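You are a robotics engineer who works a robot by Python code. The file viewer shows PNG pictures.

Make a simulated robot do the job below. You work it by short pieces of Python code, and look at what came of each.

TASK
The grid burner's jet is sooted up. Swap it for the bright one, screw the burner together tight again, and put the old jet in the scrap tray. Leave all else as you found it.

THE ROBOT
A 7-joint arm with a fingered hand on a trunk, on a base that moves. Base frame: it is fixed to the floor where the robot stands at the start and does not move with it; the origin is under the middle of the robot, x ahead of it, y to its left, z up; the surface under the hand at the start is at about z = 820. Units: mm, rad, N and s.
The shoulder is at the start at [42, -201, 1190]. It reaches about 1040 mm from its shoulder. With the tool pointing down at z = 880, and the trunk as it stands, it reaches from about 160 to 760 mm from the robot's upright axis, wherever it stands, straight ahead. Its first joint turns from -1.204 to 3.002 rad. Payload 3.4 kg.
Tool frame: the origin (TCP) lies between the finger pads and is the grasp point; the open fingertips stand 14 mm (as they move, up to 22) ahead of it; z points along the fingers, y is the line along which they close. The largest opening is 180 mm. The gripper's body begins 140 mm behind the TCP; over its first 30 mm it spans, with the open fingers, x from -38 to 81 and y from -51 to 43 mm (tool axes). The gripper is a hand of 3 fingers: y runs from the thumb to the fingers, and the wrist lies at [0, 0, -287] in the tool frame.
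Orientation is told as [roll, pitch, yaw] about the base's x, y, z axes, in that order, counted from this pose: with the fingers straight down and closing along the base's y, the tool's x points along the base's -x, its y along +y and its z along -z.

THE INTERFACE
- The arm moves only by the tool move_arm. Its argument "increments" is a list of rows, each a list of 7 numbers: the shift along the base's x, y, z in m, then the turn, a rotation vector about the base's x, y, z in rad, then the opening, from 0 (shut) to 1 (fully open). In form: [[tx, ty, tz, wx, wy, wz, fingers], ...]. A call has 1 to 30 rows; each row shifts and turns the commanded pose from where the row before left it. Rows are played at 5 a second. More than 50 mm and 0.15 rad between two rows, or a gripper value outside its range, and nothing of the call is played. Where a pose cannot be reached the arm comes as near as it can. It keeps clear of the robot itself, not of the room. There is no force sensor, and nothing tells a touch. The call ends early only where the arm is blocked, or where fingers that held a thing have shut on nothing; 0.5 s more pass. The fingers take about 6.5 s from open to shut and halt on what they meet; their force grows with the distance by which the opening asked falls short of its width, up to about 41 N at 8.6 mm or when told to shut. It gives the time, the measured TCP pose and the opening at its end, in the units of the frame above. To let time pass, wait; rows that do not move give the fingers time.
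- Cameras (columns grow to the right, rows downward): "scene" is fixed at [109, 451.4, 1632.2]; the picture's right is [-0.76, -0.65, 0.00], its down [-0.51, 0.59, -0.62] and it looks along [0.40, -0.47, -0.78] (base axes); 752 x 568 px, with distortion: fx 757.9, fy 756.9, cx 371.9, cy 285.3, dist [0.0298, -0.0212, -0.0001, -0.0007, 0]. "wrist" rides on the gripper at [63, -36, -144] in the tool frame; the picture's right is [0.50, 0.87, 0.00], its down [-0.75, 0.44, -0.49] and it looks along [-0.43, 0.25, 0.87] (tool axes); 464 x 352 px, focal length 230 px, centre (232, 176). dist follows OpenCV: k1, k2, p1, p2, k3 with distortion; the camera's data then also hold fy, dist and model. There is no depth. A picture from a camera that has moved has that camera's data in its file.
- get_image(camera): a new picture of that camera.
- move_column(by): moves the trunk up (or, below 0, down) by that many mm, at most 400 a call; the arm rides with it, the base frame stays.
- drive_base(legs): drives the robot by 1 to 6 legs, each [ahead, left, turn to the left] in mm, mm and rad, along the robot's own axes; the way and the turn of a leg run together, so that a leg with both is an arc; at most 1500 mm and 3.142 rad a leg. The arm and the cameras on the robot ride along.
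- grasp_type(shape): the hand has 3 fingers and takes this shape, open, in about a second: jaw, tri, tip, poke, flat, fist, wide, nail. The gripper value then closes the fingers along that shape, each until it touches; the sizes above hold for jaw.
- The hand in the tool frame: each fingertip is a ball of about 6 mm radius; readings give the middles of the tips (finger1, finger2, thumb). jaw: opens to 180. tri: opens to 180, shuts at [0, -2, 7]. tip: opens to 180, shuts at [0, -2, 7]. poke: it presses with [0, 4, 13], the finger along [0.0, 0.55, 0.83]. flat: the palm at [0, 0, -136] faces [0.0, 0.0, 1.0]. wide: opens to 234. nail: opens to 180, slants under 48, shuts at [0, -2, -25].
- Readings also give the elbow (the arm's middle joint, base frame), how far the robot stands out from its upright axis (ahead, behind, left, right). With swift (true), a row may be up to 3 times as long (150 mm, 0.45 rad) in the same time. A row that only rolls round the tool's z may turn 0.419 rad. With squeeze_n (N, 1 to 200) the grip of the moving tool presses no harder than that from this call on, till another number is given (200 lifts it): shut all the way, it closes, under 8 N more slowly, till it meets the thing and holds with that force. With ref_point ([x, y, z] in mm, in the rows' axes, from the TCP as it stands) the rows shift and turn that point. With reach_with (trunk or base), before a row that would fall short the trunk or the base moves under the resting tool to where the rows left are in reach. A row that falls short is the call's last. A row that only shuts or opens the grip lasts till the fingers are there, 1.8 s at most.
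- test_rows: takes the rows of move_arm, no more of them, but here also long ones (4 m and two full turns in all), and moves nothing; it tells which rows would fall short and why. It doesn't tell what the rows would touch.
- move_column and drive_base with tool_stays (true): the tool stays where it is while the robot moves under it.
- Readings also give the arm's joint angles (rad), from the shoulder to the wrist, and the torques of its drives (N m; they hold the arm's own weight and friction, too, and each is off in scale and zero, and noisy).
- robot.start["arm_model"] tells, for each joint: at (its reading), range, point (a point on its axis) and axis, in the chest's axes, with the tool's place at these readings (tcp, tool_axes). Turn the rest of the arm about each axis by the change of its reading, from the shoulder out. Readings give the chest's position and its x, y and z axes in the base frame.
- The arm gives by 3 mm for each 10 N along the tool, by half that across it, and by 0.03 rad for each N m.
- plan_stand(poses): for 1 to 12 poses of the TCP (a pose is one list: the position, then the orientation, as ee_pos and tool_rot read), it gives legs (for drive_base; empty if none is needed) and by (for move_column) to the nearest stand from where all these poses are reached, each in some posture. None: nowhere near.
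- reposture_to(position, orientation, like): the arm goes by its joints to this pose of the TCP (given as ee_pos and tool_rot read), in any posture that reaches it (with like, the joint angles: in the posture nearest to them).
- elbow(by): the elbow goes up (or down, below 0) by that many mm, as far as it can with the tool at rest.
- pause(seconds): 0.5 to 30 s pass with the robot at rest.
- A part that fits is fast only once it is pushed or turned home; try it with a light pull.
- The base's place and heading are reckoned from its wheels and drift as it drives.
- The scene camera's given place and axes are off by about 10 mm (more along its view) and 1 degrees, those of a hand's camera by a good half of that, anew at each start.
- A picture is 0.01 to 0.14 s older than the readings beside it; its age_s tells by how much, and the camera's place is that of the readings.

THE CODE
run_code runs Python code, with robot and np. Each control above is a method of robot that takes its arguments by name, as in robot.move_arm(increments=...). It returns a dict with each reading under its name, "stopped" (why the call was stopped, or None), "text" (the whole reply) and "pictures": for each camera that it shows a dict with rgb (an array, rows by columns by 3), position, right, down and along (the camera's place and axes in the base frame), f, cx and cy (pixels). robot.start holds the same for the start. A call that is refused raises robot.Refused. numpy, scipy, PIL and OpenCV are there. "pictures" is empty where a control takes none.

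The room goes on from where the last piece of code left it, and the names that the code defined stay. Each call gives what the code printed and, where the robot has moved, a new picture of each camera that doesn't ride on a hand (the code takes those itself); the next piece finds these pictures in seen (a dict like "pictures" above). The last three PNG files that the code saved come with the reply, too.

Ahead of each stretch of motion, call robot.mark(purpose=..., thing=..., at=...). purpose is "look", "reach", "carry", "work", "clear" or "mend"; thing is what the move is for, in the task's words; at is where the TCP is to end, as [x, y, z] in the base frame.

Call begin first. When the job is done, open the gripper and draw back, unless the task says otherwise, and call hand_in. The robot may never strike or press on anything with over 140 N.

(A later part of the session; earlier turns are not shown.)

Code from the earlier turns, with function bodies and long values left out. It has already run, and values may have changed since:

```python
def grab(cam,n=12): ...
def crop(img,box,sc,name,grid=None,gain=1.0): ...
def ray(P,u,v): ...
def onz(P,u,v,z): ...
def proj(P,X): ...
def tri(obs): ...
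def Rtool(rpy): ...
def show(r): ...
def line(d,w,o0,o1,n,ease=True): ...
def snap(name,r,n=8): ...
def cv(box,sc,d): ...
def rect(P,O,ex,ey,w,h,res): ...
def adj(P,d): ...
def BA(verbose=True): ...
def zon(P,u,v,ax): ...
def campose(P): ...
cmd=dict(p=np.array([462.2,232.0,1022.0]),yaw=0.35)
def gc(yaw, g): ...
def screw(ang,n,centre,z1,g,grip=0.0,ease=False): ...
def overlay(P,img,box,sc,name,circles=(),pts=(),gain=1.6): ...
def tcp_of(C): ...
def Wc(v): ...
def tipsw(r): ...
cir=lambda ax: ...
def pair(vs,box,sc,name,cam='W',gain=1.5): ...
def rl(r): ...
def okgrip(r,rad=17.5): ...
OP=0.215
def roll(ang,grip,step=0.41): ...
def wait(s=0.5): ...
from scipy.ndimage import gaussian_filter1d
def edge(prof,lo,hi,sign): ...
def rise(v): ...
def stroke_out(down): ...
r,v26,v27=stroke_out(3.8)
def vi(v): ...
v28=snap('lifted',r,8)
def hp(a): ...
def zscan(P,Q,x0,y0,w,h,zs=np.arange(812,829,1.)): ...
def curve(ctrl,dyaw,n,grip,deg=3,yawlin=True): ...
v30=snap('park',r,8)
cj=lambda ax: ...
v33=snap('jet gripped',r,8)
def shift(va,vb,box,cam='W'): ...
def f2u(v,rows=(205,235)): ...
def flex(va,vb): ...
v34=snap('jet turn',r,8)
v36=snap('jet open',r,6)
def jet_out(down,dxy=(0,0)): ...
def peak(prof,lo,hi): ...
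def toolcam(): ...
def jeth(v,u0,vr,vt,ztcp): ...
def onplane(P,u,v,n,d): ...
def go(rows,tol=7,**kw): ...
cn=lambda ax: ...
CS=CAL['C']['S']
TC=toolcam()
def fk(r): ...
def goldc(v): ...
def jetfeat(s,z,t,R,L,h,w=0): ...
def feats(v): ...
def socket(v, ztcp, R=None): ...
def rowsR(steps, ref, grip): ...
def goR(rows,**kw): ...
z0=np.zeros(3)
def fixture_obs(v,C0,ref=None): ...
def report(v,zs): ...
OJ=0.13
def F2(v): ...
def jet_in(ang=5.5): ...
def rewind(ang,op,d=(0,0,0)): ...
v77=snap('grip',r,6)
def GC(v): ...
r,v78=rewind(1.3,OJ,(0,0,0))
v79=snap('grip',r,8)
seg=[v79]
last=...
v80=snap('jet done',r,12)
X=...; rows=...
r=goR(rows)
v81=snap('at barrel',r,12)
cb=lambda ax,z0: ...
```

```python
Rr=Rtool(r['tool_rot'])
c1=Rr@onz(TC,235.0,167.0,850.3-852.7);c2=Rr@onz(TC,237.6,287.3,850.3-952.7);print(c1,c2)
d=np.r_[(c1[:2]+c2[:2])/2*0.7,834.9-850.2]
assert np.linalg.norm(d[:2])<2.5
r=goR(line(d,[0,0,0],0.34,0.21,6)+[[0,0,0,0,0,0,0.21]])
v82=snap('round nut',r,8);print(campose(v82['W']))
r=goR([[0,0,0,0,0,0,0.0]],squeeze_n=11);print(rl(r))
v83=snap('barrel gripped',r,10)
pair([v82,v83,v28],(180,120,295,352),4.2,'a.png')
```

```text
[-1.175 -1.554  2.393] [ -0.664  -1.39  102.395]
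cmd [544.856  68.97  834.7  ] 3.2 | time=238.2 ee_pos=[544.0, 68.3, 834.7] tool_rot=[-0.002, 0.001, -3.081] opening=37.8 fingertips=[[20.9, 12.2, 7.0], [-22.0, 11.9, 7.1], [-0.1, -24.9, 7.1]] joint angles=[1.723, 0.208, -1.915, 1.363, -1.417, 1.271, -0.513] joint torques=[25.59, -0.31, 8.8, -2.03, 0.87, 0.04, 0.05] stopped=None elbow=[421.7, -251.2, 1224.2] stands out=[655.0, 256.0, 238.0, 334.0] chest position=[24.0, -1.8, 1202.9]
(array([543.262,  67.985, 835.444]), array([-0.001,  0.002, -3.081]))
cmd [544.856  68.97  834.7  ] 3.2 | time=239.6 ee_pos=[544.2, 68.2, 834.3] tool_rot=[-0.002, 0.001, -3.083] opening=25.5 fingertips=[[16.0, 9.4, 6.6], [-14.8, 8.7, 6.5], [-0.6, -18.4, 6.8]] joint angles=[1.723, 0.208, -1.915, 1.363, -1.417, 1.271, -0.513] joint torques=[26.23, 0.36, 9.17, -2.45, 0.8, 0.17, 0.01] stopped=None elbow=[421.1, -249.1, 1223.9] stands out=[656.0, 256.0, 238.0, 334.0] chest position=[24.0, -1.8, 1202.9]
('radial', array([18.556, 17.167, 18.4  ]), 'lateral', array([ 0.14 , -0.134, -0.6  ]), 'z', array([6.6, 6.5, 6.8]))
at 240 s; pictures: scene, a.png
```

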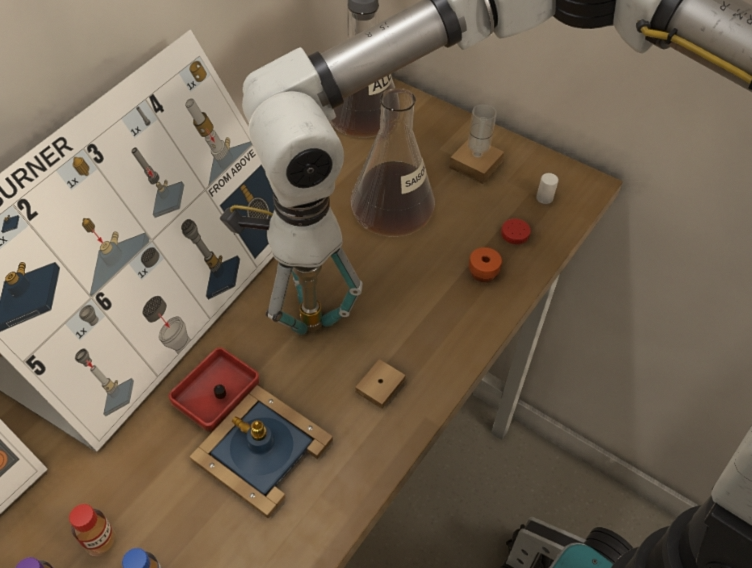

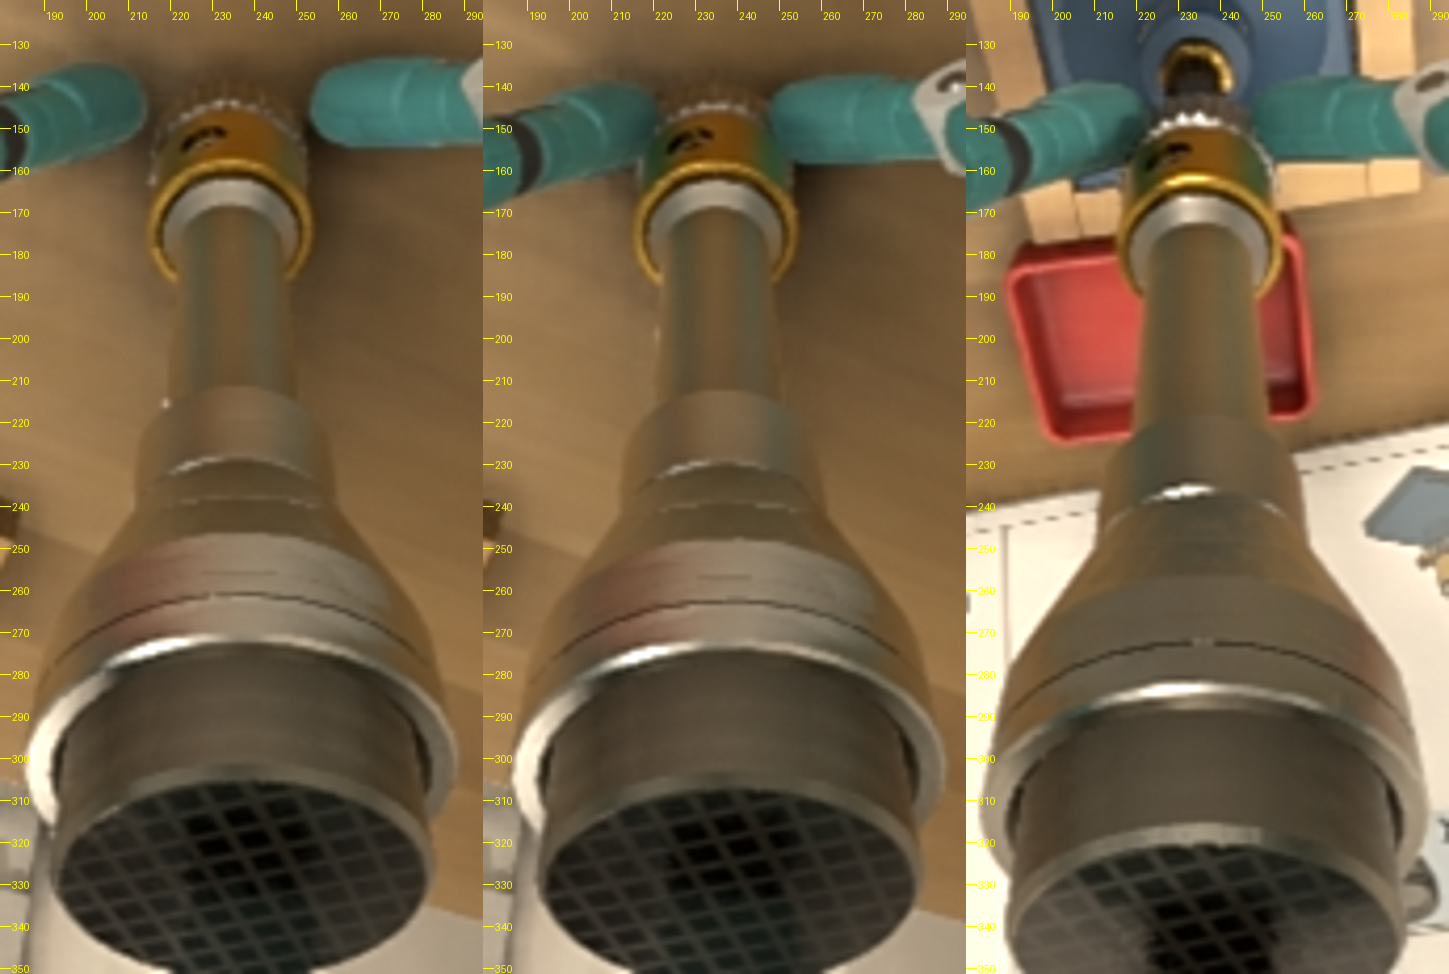

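```python
def bfeat(v):
    I=v['W']['rgb'];c=I[:,232:240].mean(1)
    col=edge(c[:,2],156,171,1)
    g=gaussian_filter1d(c.mean(1),2.5)-c.mean(1);gr=peak(g/gaussian_filter1d(c.mean(1),2.5),255,270) if col<164 else peak(g/gaussian_filter1d(c.mean(1),2.5),262,278)
    return np.round([col,gr],2)
print(bfeat(v83),bfeat(v28))
SOCK=onz(CS,258.06-0.1,430.56+0.55,867);print(SOCK)
robot.mark(purpose='carry',thing='burner barrel',at=[461,237,880])
r=goR(line([0,0,12],[0,0,0],None,0.0,4));print(rl(r))
v84=snap('lifted',r,8);print(bfeat(v84))
pair([v83,v84,v28],(180,120,295,352),4.2,'a.png')
assert okgrip(r) and bfeat(v84)[0]>bfeat(v83)[0]-0.8
rows,X=curve([(544.8,69,880),(530,100,912),(480,200,918),(SOCK[0],SOCK[1],916),(SOCK[0],SOCK[1],906)],5.58-cmd['yaw'],19,0.0)
r=goR(rows);print(rl(r))
v85=snap('over jet',r,12);print(bfeat(v85),campose(v85['W']))
pair([v84,v85,v28],(180,110,295,352),4.2,'a.png')
zb=r['ee_pos'][2]-14.7
overlay(CS,v85['S']['rgb'],(225,375,295,460),12,'c.png',[((*SOCK[:2],zb+32),13.6),((*SOCK[:2],zb+10),14.5),((*SOCK[:2],867),8.6),((*SOCK[:2],859.3),13.7)],gain=1.8)
```

```text
[162.58 262.96] [166.26 277.98]
[460.695 237.11  867.   ]
cmd [544.856  68.97  846.7  ] 3.2 | time=241.0 ee_pos=[544.8, 67.5, 846.6] tool_rot=[-0.002, 0.001, -3.083] opening=25.5 fingertips=[[14.6, 9.4, 6.9], [-14.4, 10.1, 7.0], [0.0, -17.8, 6.0]] joint angles=[1.759, 0.209, -1.927, 1.375, -1.388, 1.271, -0.515] joint torques=[27.0, -0.36, 9.38, -2.81, 1.0, 0.04, -0.05] stopped=None elbow=[420.8, -251.6, 1238.8] stands out=[656.0, 256.0, 238.0, 335.0] chest position=[25.8, -2.9, 1200.9]
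('radial', array([17.344, 17.52 , 17.8  ]), 'lateral', array([ 0.84 , -1.547,  0.   ]), 'z', array([6.9, 7. , 6. ]))
[164.36 270.78]
cmd [460.695 237.11  906.   ] 5.58 | time=245.4 ee_pos=[460.5, 238.0, 905.8] tool_rot=[-0.005, 0.006, -0.703] opening=24.5 fingertips=[[14.6, 9.4, 6.9], [-14.4, 10.1, 7.0], [0.0, -17.8, 6.0]] joint angles=[1.744, -0.147, -1.73, 1.22, -1.408, 1.447, -2.663] joint torques=[24.31, 0.47, 9.08, -2.68, 0.87, 0.13, -0.03] stopped=None elbow=[412.4, -111.1, 1233.2] stands out=[573.0, 256.0, 305.0, 269.0] chest position=[23.9, -0.5, 1201.3]
('radial', array([17.344, 17.52 , 17.8  ]), 'lateral', array([ 0.84 , -1.547,  0.   ]), 'z', array([6.9, 7. , 6. ]))
[163.34 267.38] (array([460.851, 236.943, 906.087]), array([-0.006,  0.007, -0.701]))
at 245 s; pictures: scene, a.png, c.png
```

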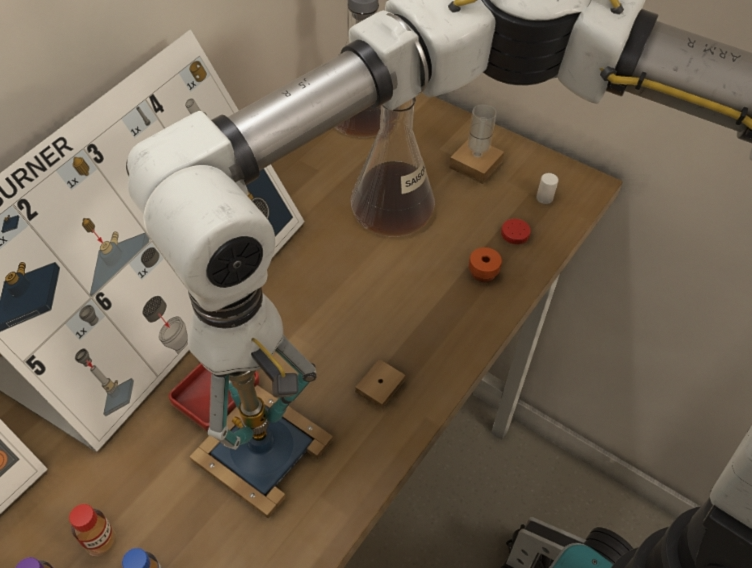

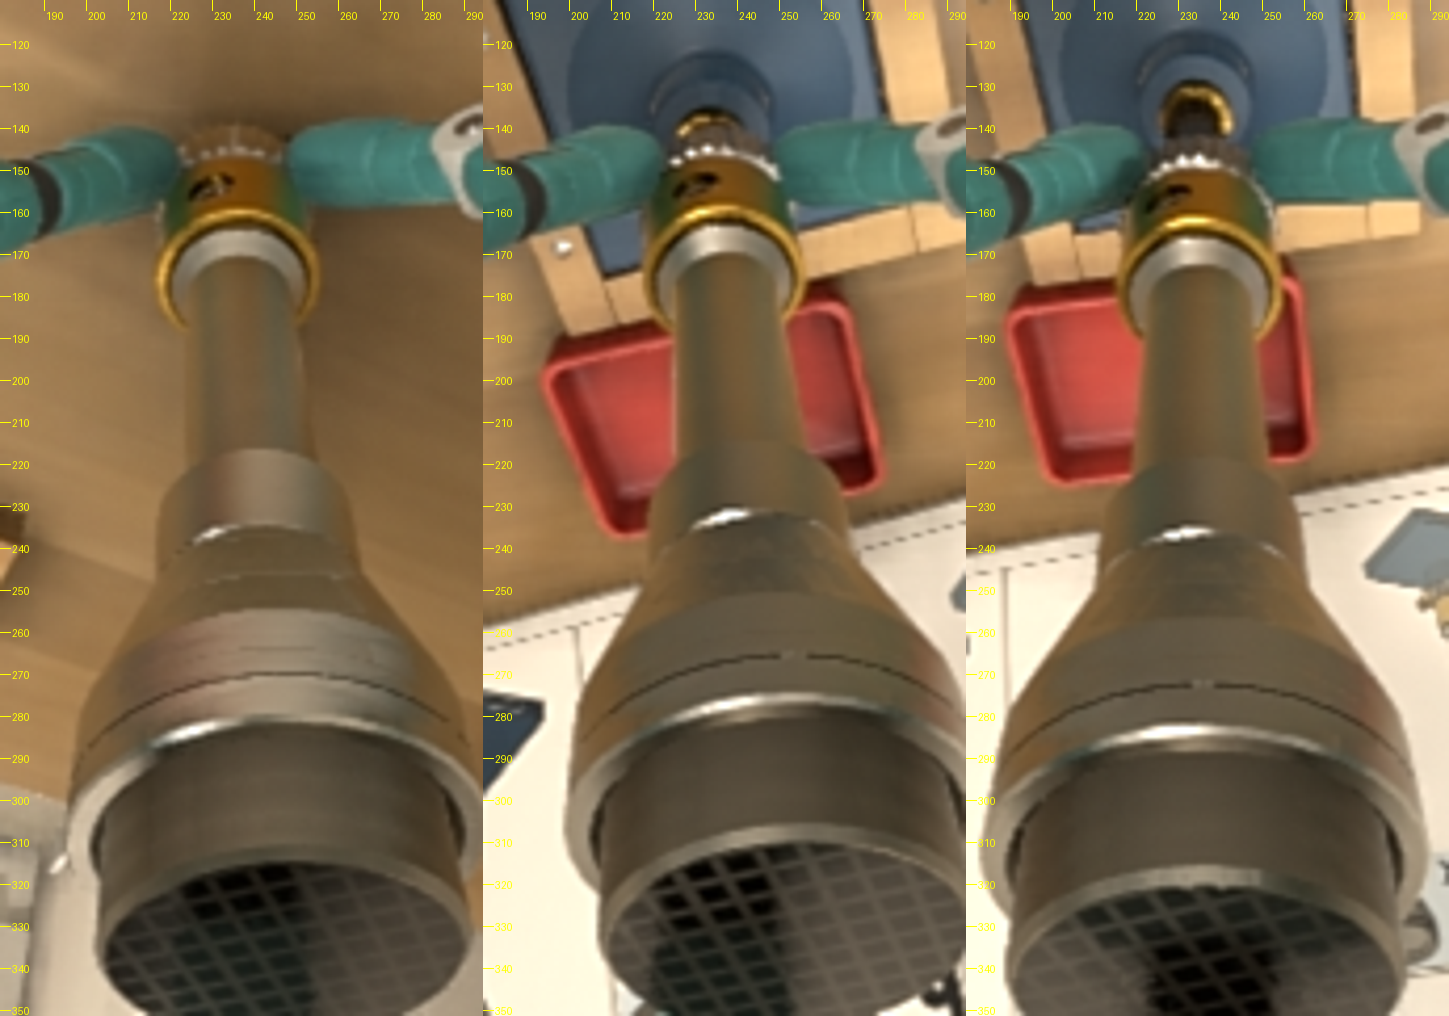

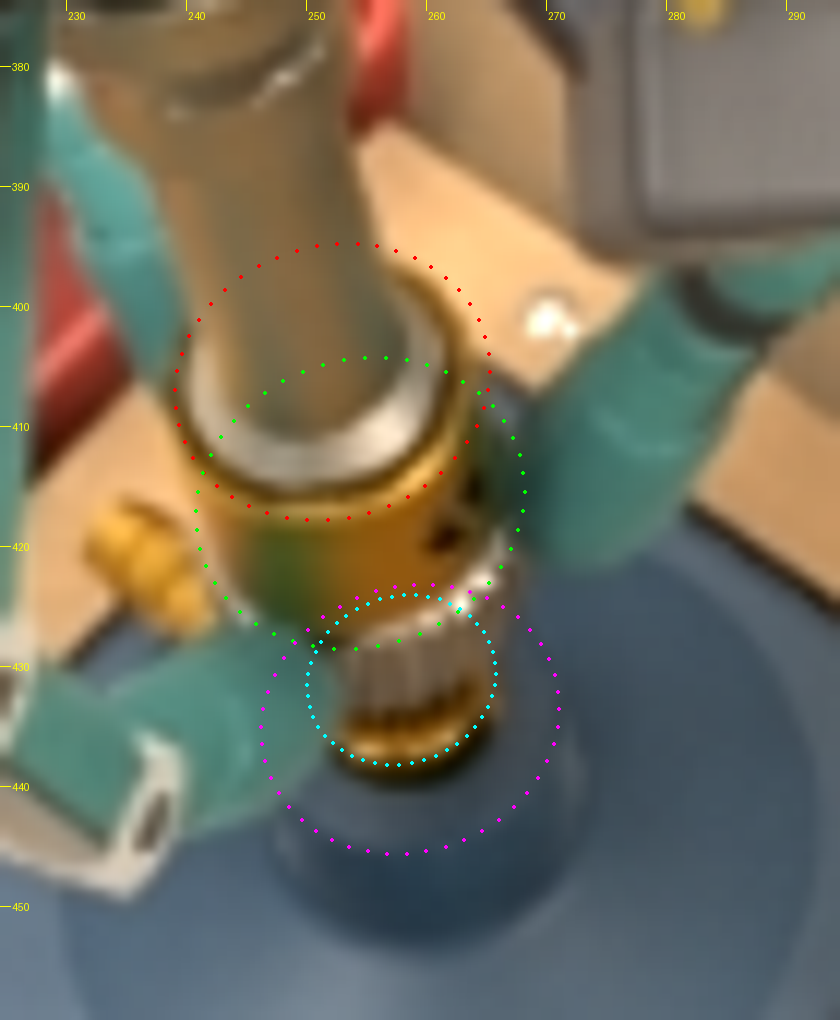

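```python
NB=np.array([0.3,0.3,14.7])
wv=np.array([0.029,-0.021,0]);d=np.array([-0.3,-0.9,0])
steps=[(d*0.5+[0,0,-1.5],wv*0.35),(d*0.5+[0,0,-3.5],wv*0.4),((0,0,-5),wv*0.25),((0,0,-5.5),z0),((0,0,-4),z0),((0,0,-2.5),z0),((0,0,0),z0)]
r=goR(rowsR(steps,NB,0.0));print(rl(r))
v86=snap('over spigot',r,12);print(bfeat(v86),campose(v86['W']))
def breport(v,prev):
    r=v['r'];zb=(r['ee_pos'][2]+campose(v['W'])[0][2])/2-14.7;print('bottom',zb)
    overlay(CS,v['S']['rgb'],(225,375,295,460),12,'c.png',[((*SOCK[:2],zb+32),13.6),((*SOCK[:2],zb+10),14.5),((*SOCK[:2],838.5),14.3),((*SOCK[:2],859.3),13.7),((*SOCK[:2],zb+92),11)],gain=1.8)
    overlay(Wc(v),v['W']['rgb'],(180,115,310,352),5,'a.png',[((*SOCK[:2],zb+32),13.6),((*SOCK[:2],zb+10),14.5),((*SOCK[:2],838.5),14.3),((*SOCK[:2],zb+131.8),14.3)],gain=1.8)
    pair([prev,v,v27],(208,120,262,185),8.5,'b.png',gain=2.2)
breport(v86,v85)
```

```text
cmd [460.086 235.784 883.979] 5.58 | time=246.9 ee_pos=[460.1, 236.9, 884.4] tool_rot=[0.035, 0.009, -0.698] opening=24.6 fingertips=[[14.6, 9.4, 6.9], [-14.4, 10.1, 7.0], [0.0, -17.8, 6.0]] joint angles=[1.717, -0.119, -1.747, 1.274, -1.452, 1.384, -2.634] joint torques=[24.29, 0.11, 9.85, -2.5, 0.9, -0.01, 0.13] stopped=None elbow=[417.2, -124.9, 1221.6] stands out=[565.0, 256.0, 302.0, 267.0] chest position=[24.0, -0.6, 1201.3]
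('radial', array([17.344, 17.52 , 17.8  ]), 'lateral', array([ 0.84 , -1.547,  0.   ]), 'z', array([6.9, 7. , 6. ]))
[163.32 266.04] (array([458.231, 236.33 , 883.675]), array([ 0.033,  0.011, -0.701]))
bottom 869.3375471020554
at 247 s; pictures: scene, c.png, a.png, b.png
```

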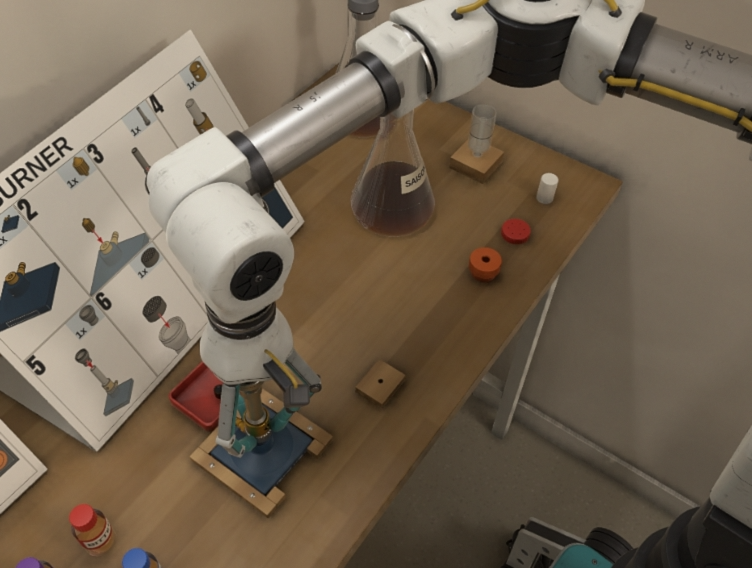

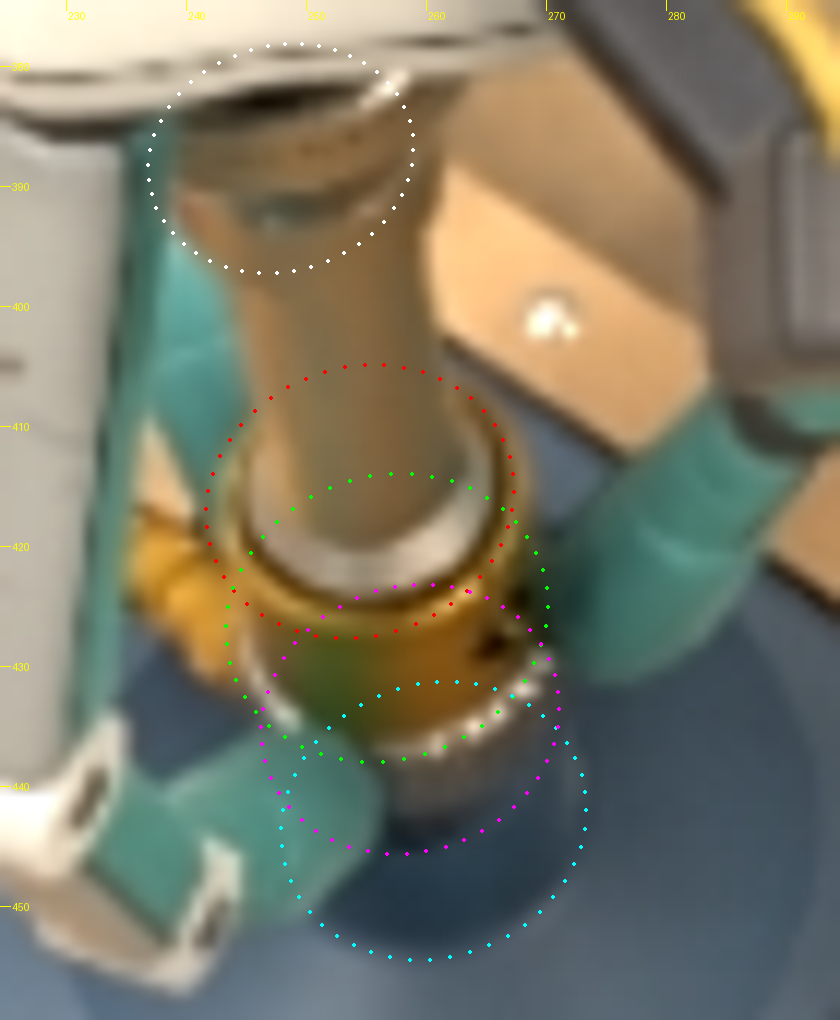

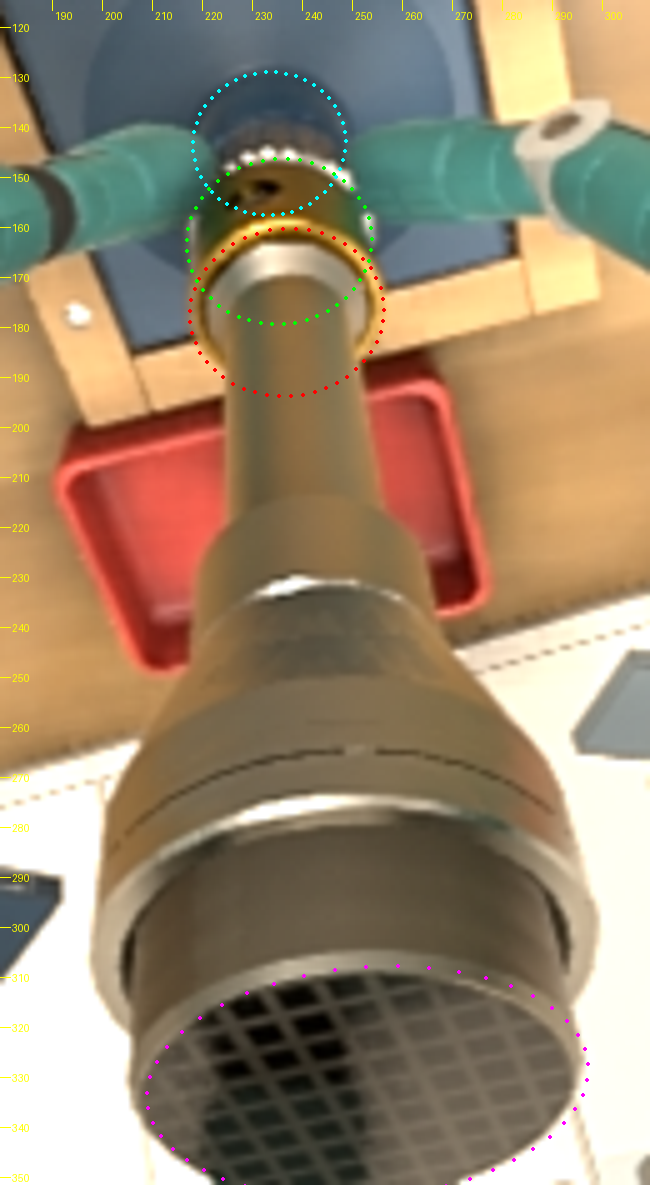

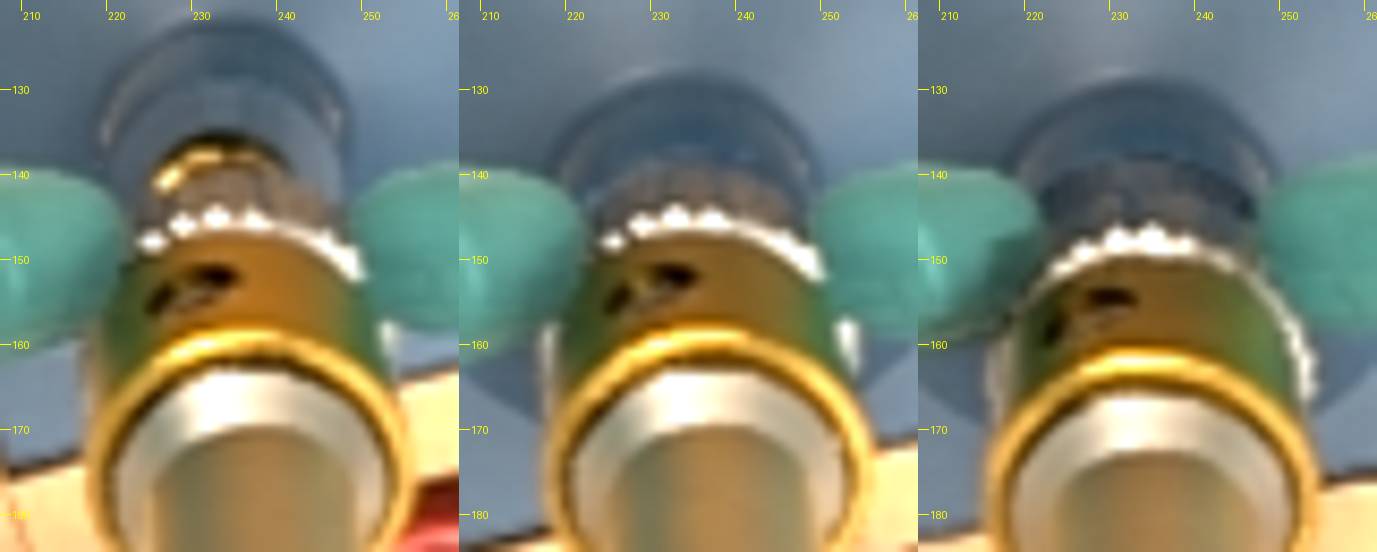

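```python
steps=[((0.7,0,-0.3),z0),((0,0,-0.9),z0),((0,0,-1.4),z0),((0,0,-1.6),z0),((0,0,-1.6),z0),((0,0,-1.2),z0),((0,0,0),z0),((0,0,0),z0)]
r=goR(rowsR(steps,NB,0.0));print(rl(r))
v87=snap('on spigot',r,12);print(bfeat(v87),campose(v87['W']))
breport(v87,v86)
```

```text
cmd [460.786 235.784 876.979] 5.58 | time=248.5 ee_pos=[460.8, 236.3, 878.8] tool_rot=[0.035, 0.009, -0.698] opening=24.6 fingertips=[[14.6, 9.4, 6.9], [-14.1, 10.4, 7.4], [0.0, -17.8, 6.0]] joint angles=[1.709, -0.12, -1.752, 1.269, -1.457, 1.377, -2.637] joint torques=[23.08, -0.36, 7.98, -2.92, 0.64, -0.03, -0.08] stopped=None elbow=[416.2, -122.9, 1222.6] stands out=[566.0, 256.0, 302.0, 268.0] chest position=[23.5, -0.9, 1201.4]
('radial', array([17.344, 17.411, 17.8  ]), 'lateral', array([ 0.84 , -1.956,  0.   ]), 'z', array([6.9, 7.4, 6. ]))
[163.46 269.08] (array([461.01 , 236.273, 878.809]), array([ 0.035,  0.01 , -0.7  ]))
bottom 864.1046233911072
at 249 s; pictures: scene, c.png, a.png, b.png
```

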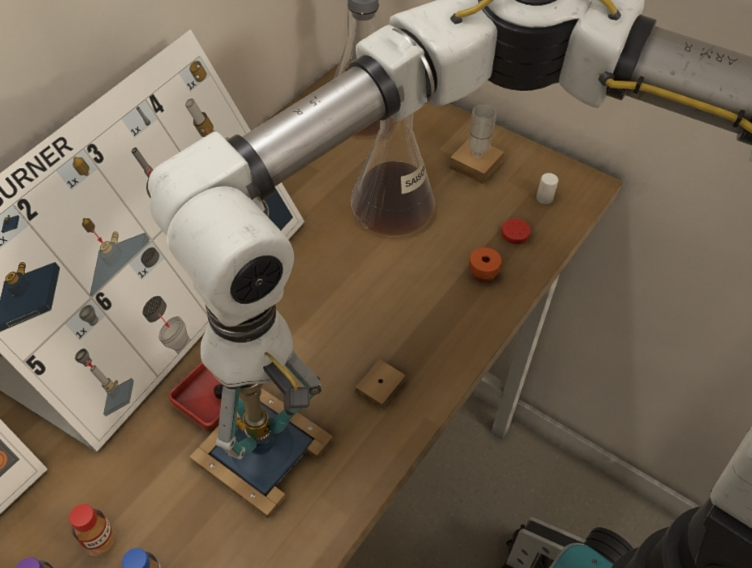

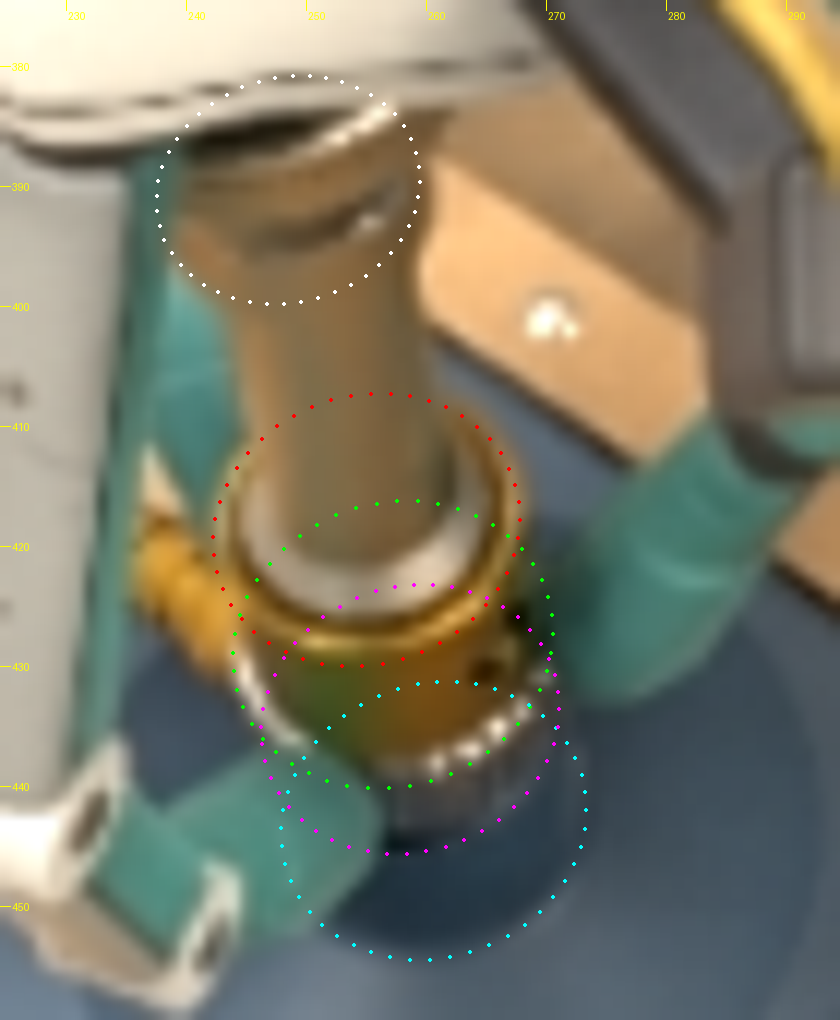

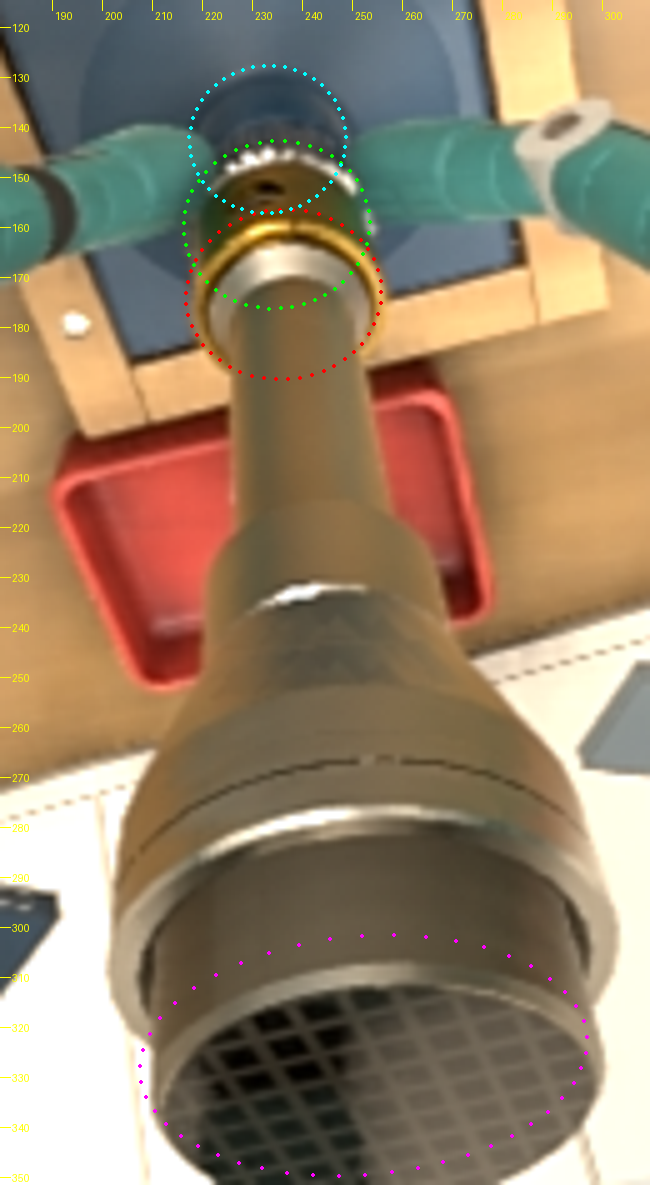

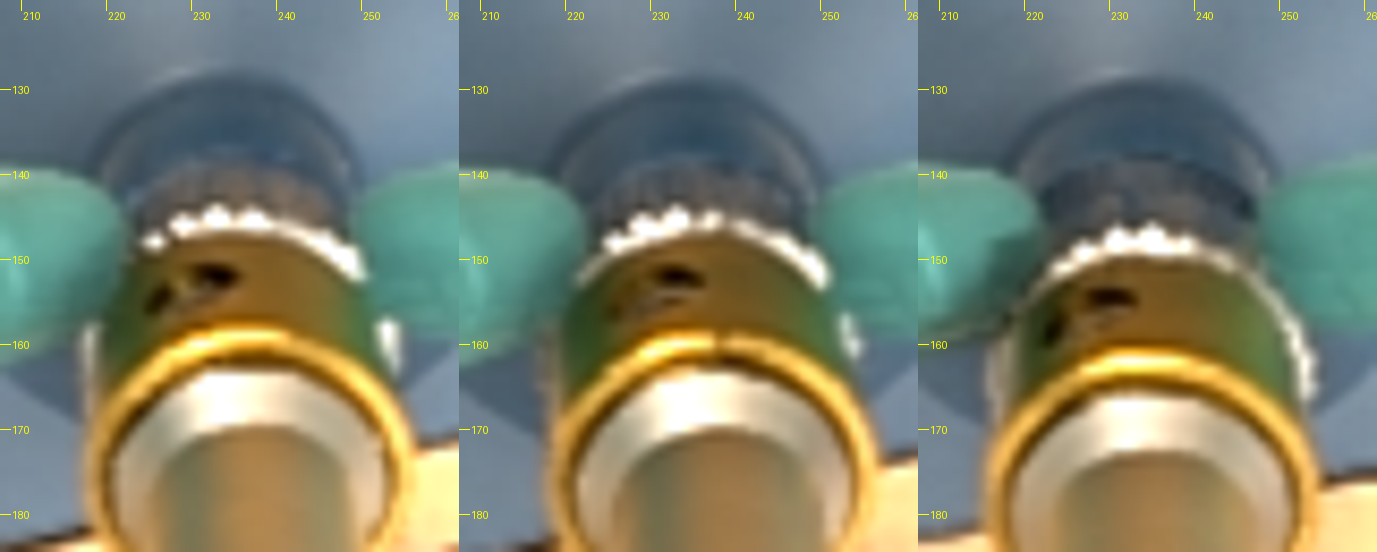

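```python
robot.mark(purpose='work',thing='burner barrel',at=[461,236.5,877])
steps=[((0,0,0),np.array([0,0,-0.07]))]+[((0,0,-0.02),np.array([0,0,-0.145]))]*19
r=goR(rowsR(steps,NB,0.0));print(rl(r))
v88=snap('screw',r,8);print(bfeat(v88),rise(v88),campose(v88['W']))
assert okgrip(r) and r['joint torques'][6]<0.17
steps=[((0,0,-0.02),np.array([0,0,-0.145]))]*18+[((0,0,0),np.array([0,0,-0.065]))]
r=goR(rowsR(steps,NB,0.0));print(rl(r))
v89=snap('screw',r,8);print(bfeat(v89),rise(v89),campose(v89['W']))
assert okgrip(r)
r=goR(rowsR([((0,0,2),z0),((0,0,2),z0),((0,0,0),z0),((0,0,0),z0)],NB,0.0));print(rl(r))
v90=snap('pull',r,8);print(bfeat(v90),rise(v90),campose(v90['W']))
pair([v87,v88,v89,v90],(190,115,310,352),3,'a.png')
pair([v87,v88,v89,v90],(225,385,295,460),5,'c.png','S')
```

```text
cmd [461.055 237.525 876.599] 2.755 | time=253.1 ee_pos=[461.7, 238.0, 878.2] tool_rot=[0.034, 0.006, 2.756] opening=25.6 fingertips=[[14.6, 9.4, 6.9], [-14.1, 10.4, 7.4], [0.0, -17.8, 6.0]] joint angles=[1.784, -0.194, -1.869, 1.185, -1.314, 1.363, 0.143] joint torques=[23.26, 0.95, 6.73, -2.42, 1.03, 0.64, 0.07] stopped=None elbow=[406.0, -94.0, 1247.5] stands out=[573.0, 256.0, 310.0, 271.0] chest position=[23.8, -0.3, 1201.2]
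('radial', array([17.344, 17.411, 17.8  ]), 'lateral', array([ 0.84 , -1.956,  0.   ]), 'z', array([6.9, 7.4, 6. ]))
[163.62 269.54] (np.float64(130.3799999999993), np.float64(163.98000000000152), np.float64(33.60000000000221)) (array([462.56 , 236.783, 877.854]), array([0.035, 0.01 , 2.755]))
cmd [461.465 235.838 876.239] 0.08 | time=257.3 ee_pos=[462.4, 234.8, 877.7] tool_rot=[0.03, 0.003, 0.08] opening=25.1 fingertips=[[14.6, 9.4, 6.9], [-15.3, 10.0, 6.8], [0.0, -17.8, 6.0]] joint angles=[1.939, -0.188, -2.07, 1.274, -1.073, 1.133, 2.766] joint torques=[23.86, 2.66, 7.68, -4.42, 1.02, 0.41, 0.07] stopped=None elbow=[399.8, -101.9, 1294.0] stands out=[576.0, 256.0, 280.0, 270.0] chest position=[23.8, -1.0, 1199.5]
('radial', array([17.344, 18.25 , 17.8  ]), 'lateral', array([ 0.84, -1.01,  0.  ]), 'z', array([6.9, 6.8, 6. ]))
[164.26 269.78] (np.float64(129.59999999999948), np.float64(164.38000000000173), np.float64(34.78000000000225)) (array([460.782, 236.194, 877.928]), array([0.032, 0.005, 0.08 ]))
cmd [461.465 235.838 880.239] 0.08 | time=258.3 ee_pos=[460.5, 235.6, 878.4] tool_rot=[0.03, 0.005, 0.082] opening=25.0 fingertips=[[14.6, 9.4, 6.9], [-15.3, 10.0, 6.8], [0.0, -17.8, 6.0]] joint angles=[1.943, -0.187, -2.068, 1.274, -1.073, 1.134, 2.766] joint torques=[26.34, 4.53, 10.09, -5.23, 1.3, 0.1, 0.06] stopped=None elbow=[401.6, -102.2, 1294.6] stands out=[576.0, 256.0, 280.0, 270.0] chest position=[24.3, -1.0, 1197.8]
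('radial', array([17.344, 18.25 , 17.8  ]), 'lateral', array([ 0.84, -1.01,  0.  ]), 'z', array([6.9, 6.8, 6. ]))
[163.22 264.84] (np.float64(129.15999999999957), np.float64(163.30000000000118), np.float64(34.140000000001606)) (array([460.577, 233.767, 880.075]), array([0.028, 0.006, 0.082]))
at 258 s; pictures: scene, a.png, c.png
```

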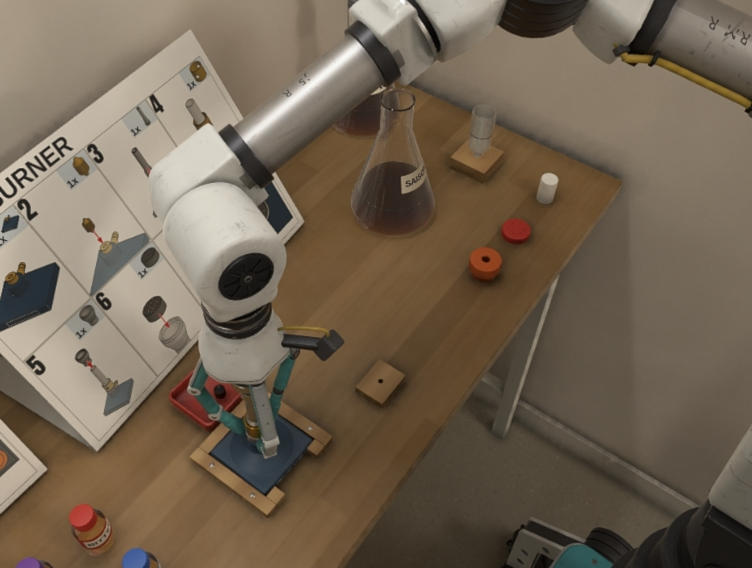

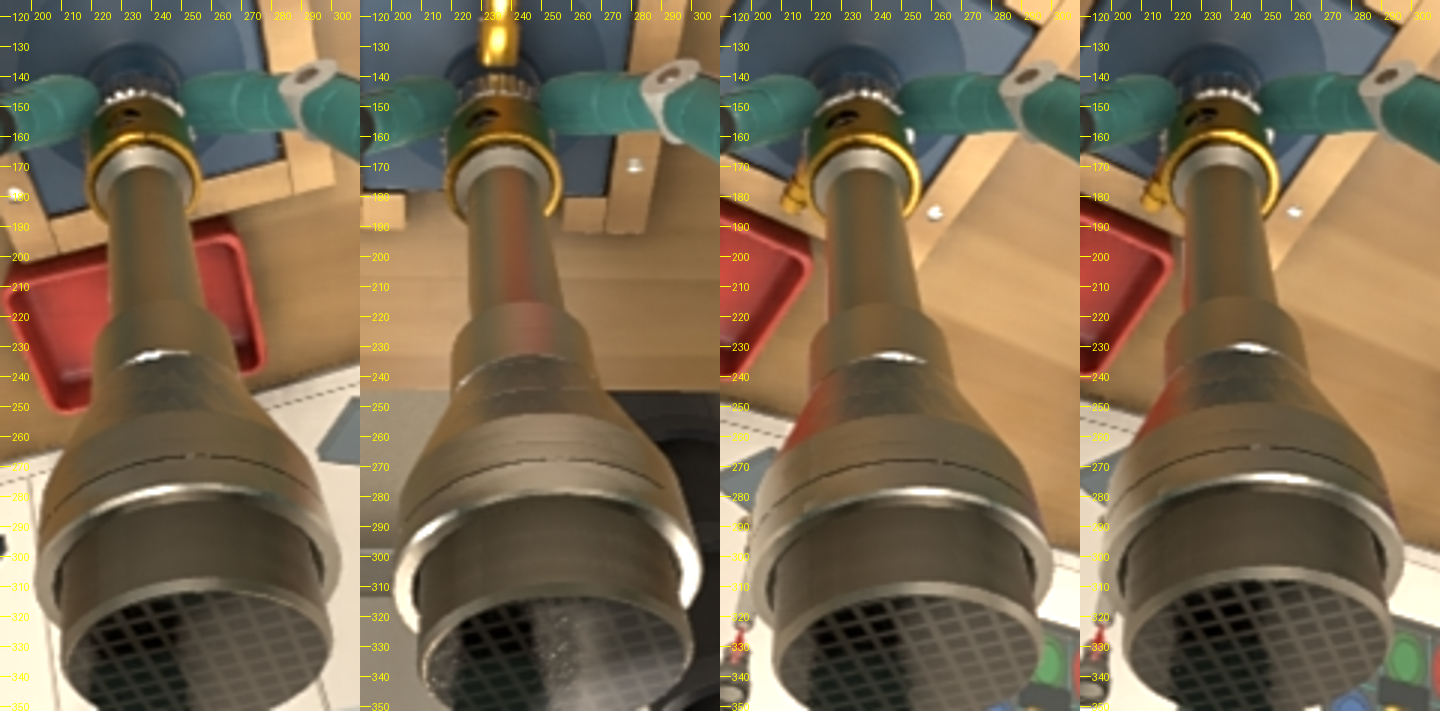

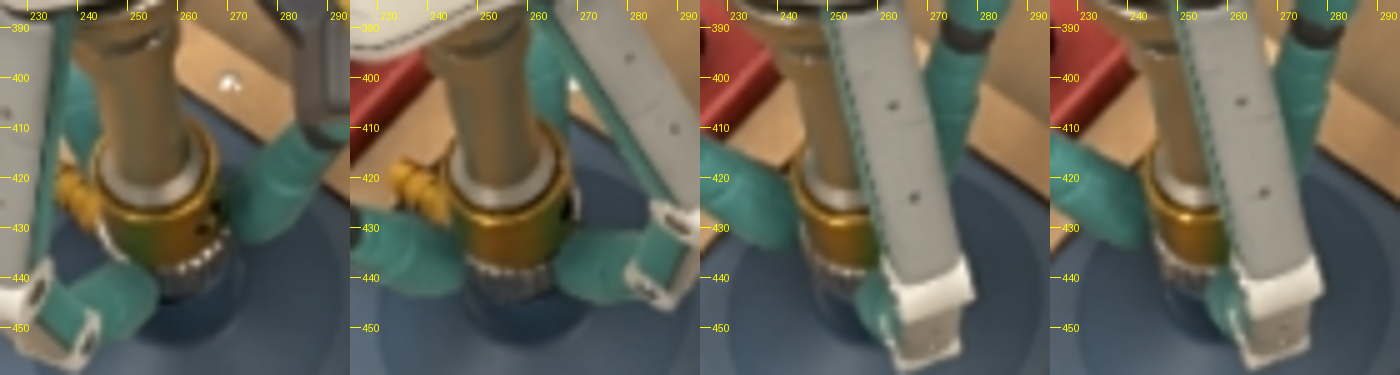

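```python
zt=cmd['R'][:,2];wv=np.cross(zt,[0,0,-1.]);wv=wv/np.linalg.norm(wv)*np.arccos(-zt[2]);print(wv)
d=np.array([461.0,236.5,874.8])-cmd['p']-[0,0,-2]
rows=[[0,0,-0.002,0,0,0,0.0],[0,0,0,0,0,0,OP],[*(d/1000).tolist(),*wv.tolist(),OP]]+roll(5.5,OP)+[[0,0,0,0,0,0,OP]]
r=goR(rows)
v91=snap('rewound',r,10);print(rise(v91),campose(v91['W']))
def barrel_in(ang):
    h=(ang-0.28)/2
    r=goR(line([0,0,-0.09*ang],[0,0,-0.14],None,0.0,1,ease=False)+roll(-h,0.0,0.33)+line([0,0,-0.08*ang],[0,0,-0.14],None,0.0,1,ease=False)+roll(-h,0.0,0.33));print(rl(r))
    vb=snap('turn',r,8);print(rise(vb),campose(vb['W']))
    return r,vb
r=goR([[0,0,0,0,0,0,0.0]],squeeze_n=11);print(rl(r));v92=snap('grip',r,6)
assert okgrip(r)
r,v93=barrel_in(5.5)
assert okgrip(r)
r,v94=rewind(5.5,OP)
pair([v91,v92,v93,v94],(178,115,298,352),3,'a.png')
pair([v91,v92,v93,v94],(225,385,295,460),5,'c.png','S')
print(rise(v94))
```

```text
[-0.035 -0.006 -0.   ]
cmd [461.  236.5 874.8] 5.58 | time=263.1 ee_pos=[460.4, 237.0, 876.1] tool_rot=[-0.001, 0.004, -0.699] opening=39.7 fingertips=[[21.4, 13.2, 6.4], [-21.7, 13.1, 7.2], [0.5, -26.0, 6.4]] joint angles=[1.696, -0.147, -1.751, 1.222, -1.449, 1.415, -2.66] joint torques=[24.28, 0.32, 8.83, -1.71, 0.89, 0.04, 0.07] stopped=None elbow=[415.9, -113.5, 1215.9] stands out=[572.0, 256.0, 308.0, 269.0] chest position=[23.9, -1.6, 1200.6]
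(np.float64(131.63999999999908), np.float64(165.34000000000222), np.float64(33.70000000000314)) (array([460.478, 236.614, 876.366]), array([-0.003,  0.004, -0.7  ]))
cmd [461.  236.5 874.8] 5.58 | time=264.3 ee_pos=[460.4, 237.0, 875.8] tool_rot=[-0.002, 0.002, -0.701] opening=25.3 fingertips=[[16.3, 8.2, 6.6], [-17.0, 9.2, 6.2], [0.3, -17.1, 6.7]] joint angles=[1.696, -0.147, -1.751, 1.222, -1.449, 1.414, -2.656] joint torques=[24.31, 0.01, 9.2, -2.05, 0.91, 0.02, 0.04] stopped=None elbow=[415.9, -113.5, 1215.9] stands out=[572.0, 256.0, 305.0, 269.0] chest position=[23.9, -1.5, 1200.6]
('radial', array([18.216, 19.322, 17.1  ]), 'lateral', array([-1.049,  0.533,  0.3  ]), 'z', array([6.6, 6.2, 6.7]))
cmd [461.    236.5   873.865] 0.08 | time=268.7 ee_pos=[461.2, 236.6, 874.2] tool_rot=[-0.004, 0.001, 0.079] opening=25.3 fingertips=[[14.4, 8.9, 7.2], [-16.0, 8.8, 8.1], [0.3, -17.1, 6.7]] joint angles=[1.932, -0.22, -2.077, 1.241, -1.079, 1.164, 2.772] joint torques=[23.46, 3.49, 7.85, -4.85, 1.09, -0.3, 0.1] stopped=None elbow=[395.0, -91.9, 1291.7] stands out=[574.0, 256.0, 284.0, 272.0] chest position=[24.1, -1.7, 1200.1]
('radial', array([16.92 , 18.256, 17.1  ]), 'lateral', array([0.507, 0.379, 0.3  ]), 'z', array([7.2, 8.1, 6.7]))
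(np.float64(131.59999999999908), np.float64(165.40000000000225), np.float64(33.800000000003166)) (array([459.359, 236.316, 874.277]), array([-0.004,  0.004,  0.079]))
cmd [461.    236.5   873.865] 5.58 | time=273.4 ee_pos=[460.6, 236.5, 875.9] tool_rot=[-0.003, 0.003, -0.698] opening=39.8 fingertips=[[22.0, 12.9, 6.9], [-22.2, 12.8, 7.5], [0.3, -24.8, 7.6]] joint angles=[1.695, -0.147, -1.749, 1.222, -1.45, 1.415, -2.662] joint torques=[24.22, 0.21, 9.06, -1.51, 0.96, 0.17, -0.01] stopped=None elbow=[416.4, -114.2, 1216.2] stands out=[572.0, 256.0, 308.0, 269.0] chest position=[24.0, -1.5, 1200.2]
(array([460.747, 236.794, 875.605]), array([-0.003,  0.006, -0.7  ]))
(np.float64(131.21999999999917), np.float64(164.3000000000017), np.float64(33.080000000002514))
at 273 s; pictures: scene, a.png, c.png
```

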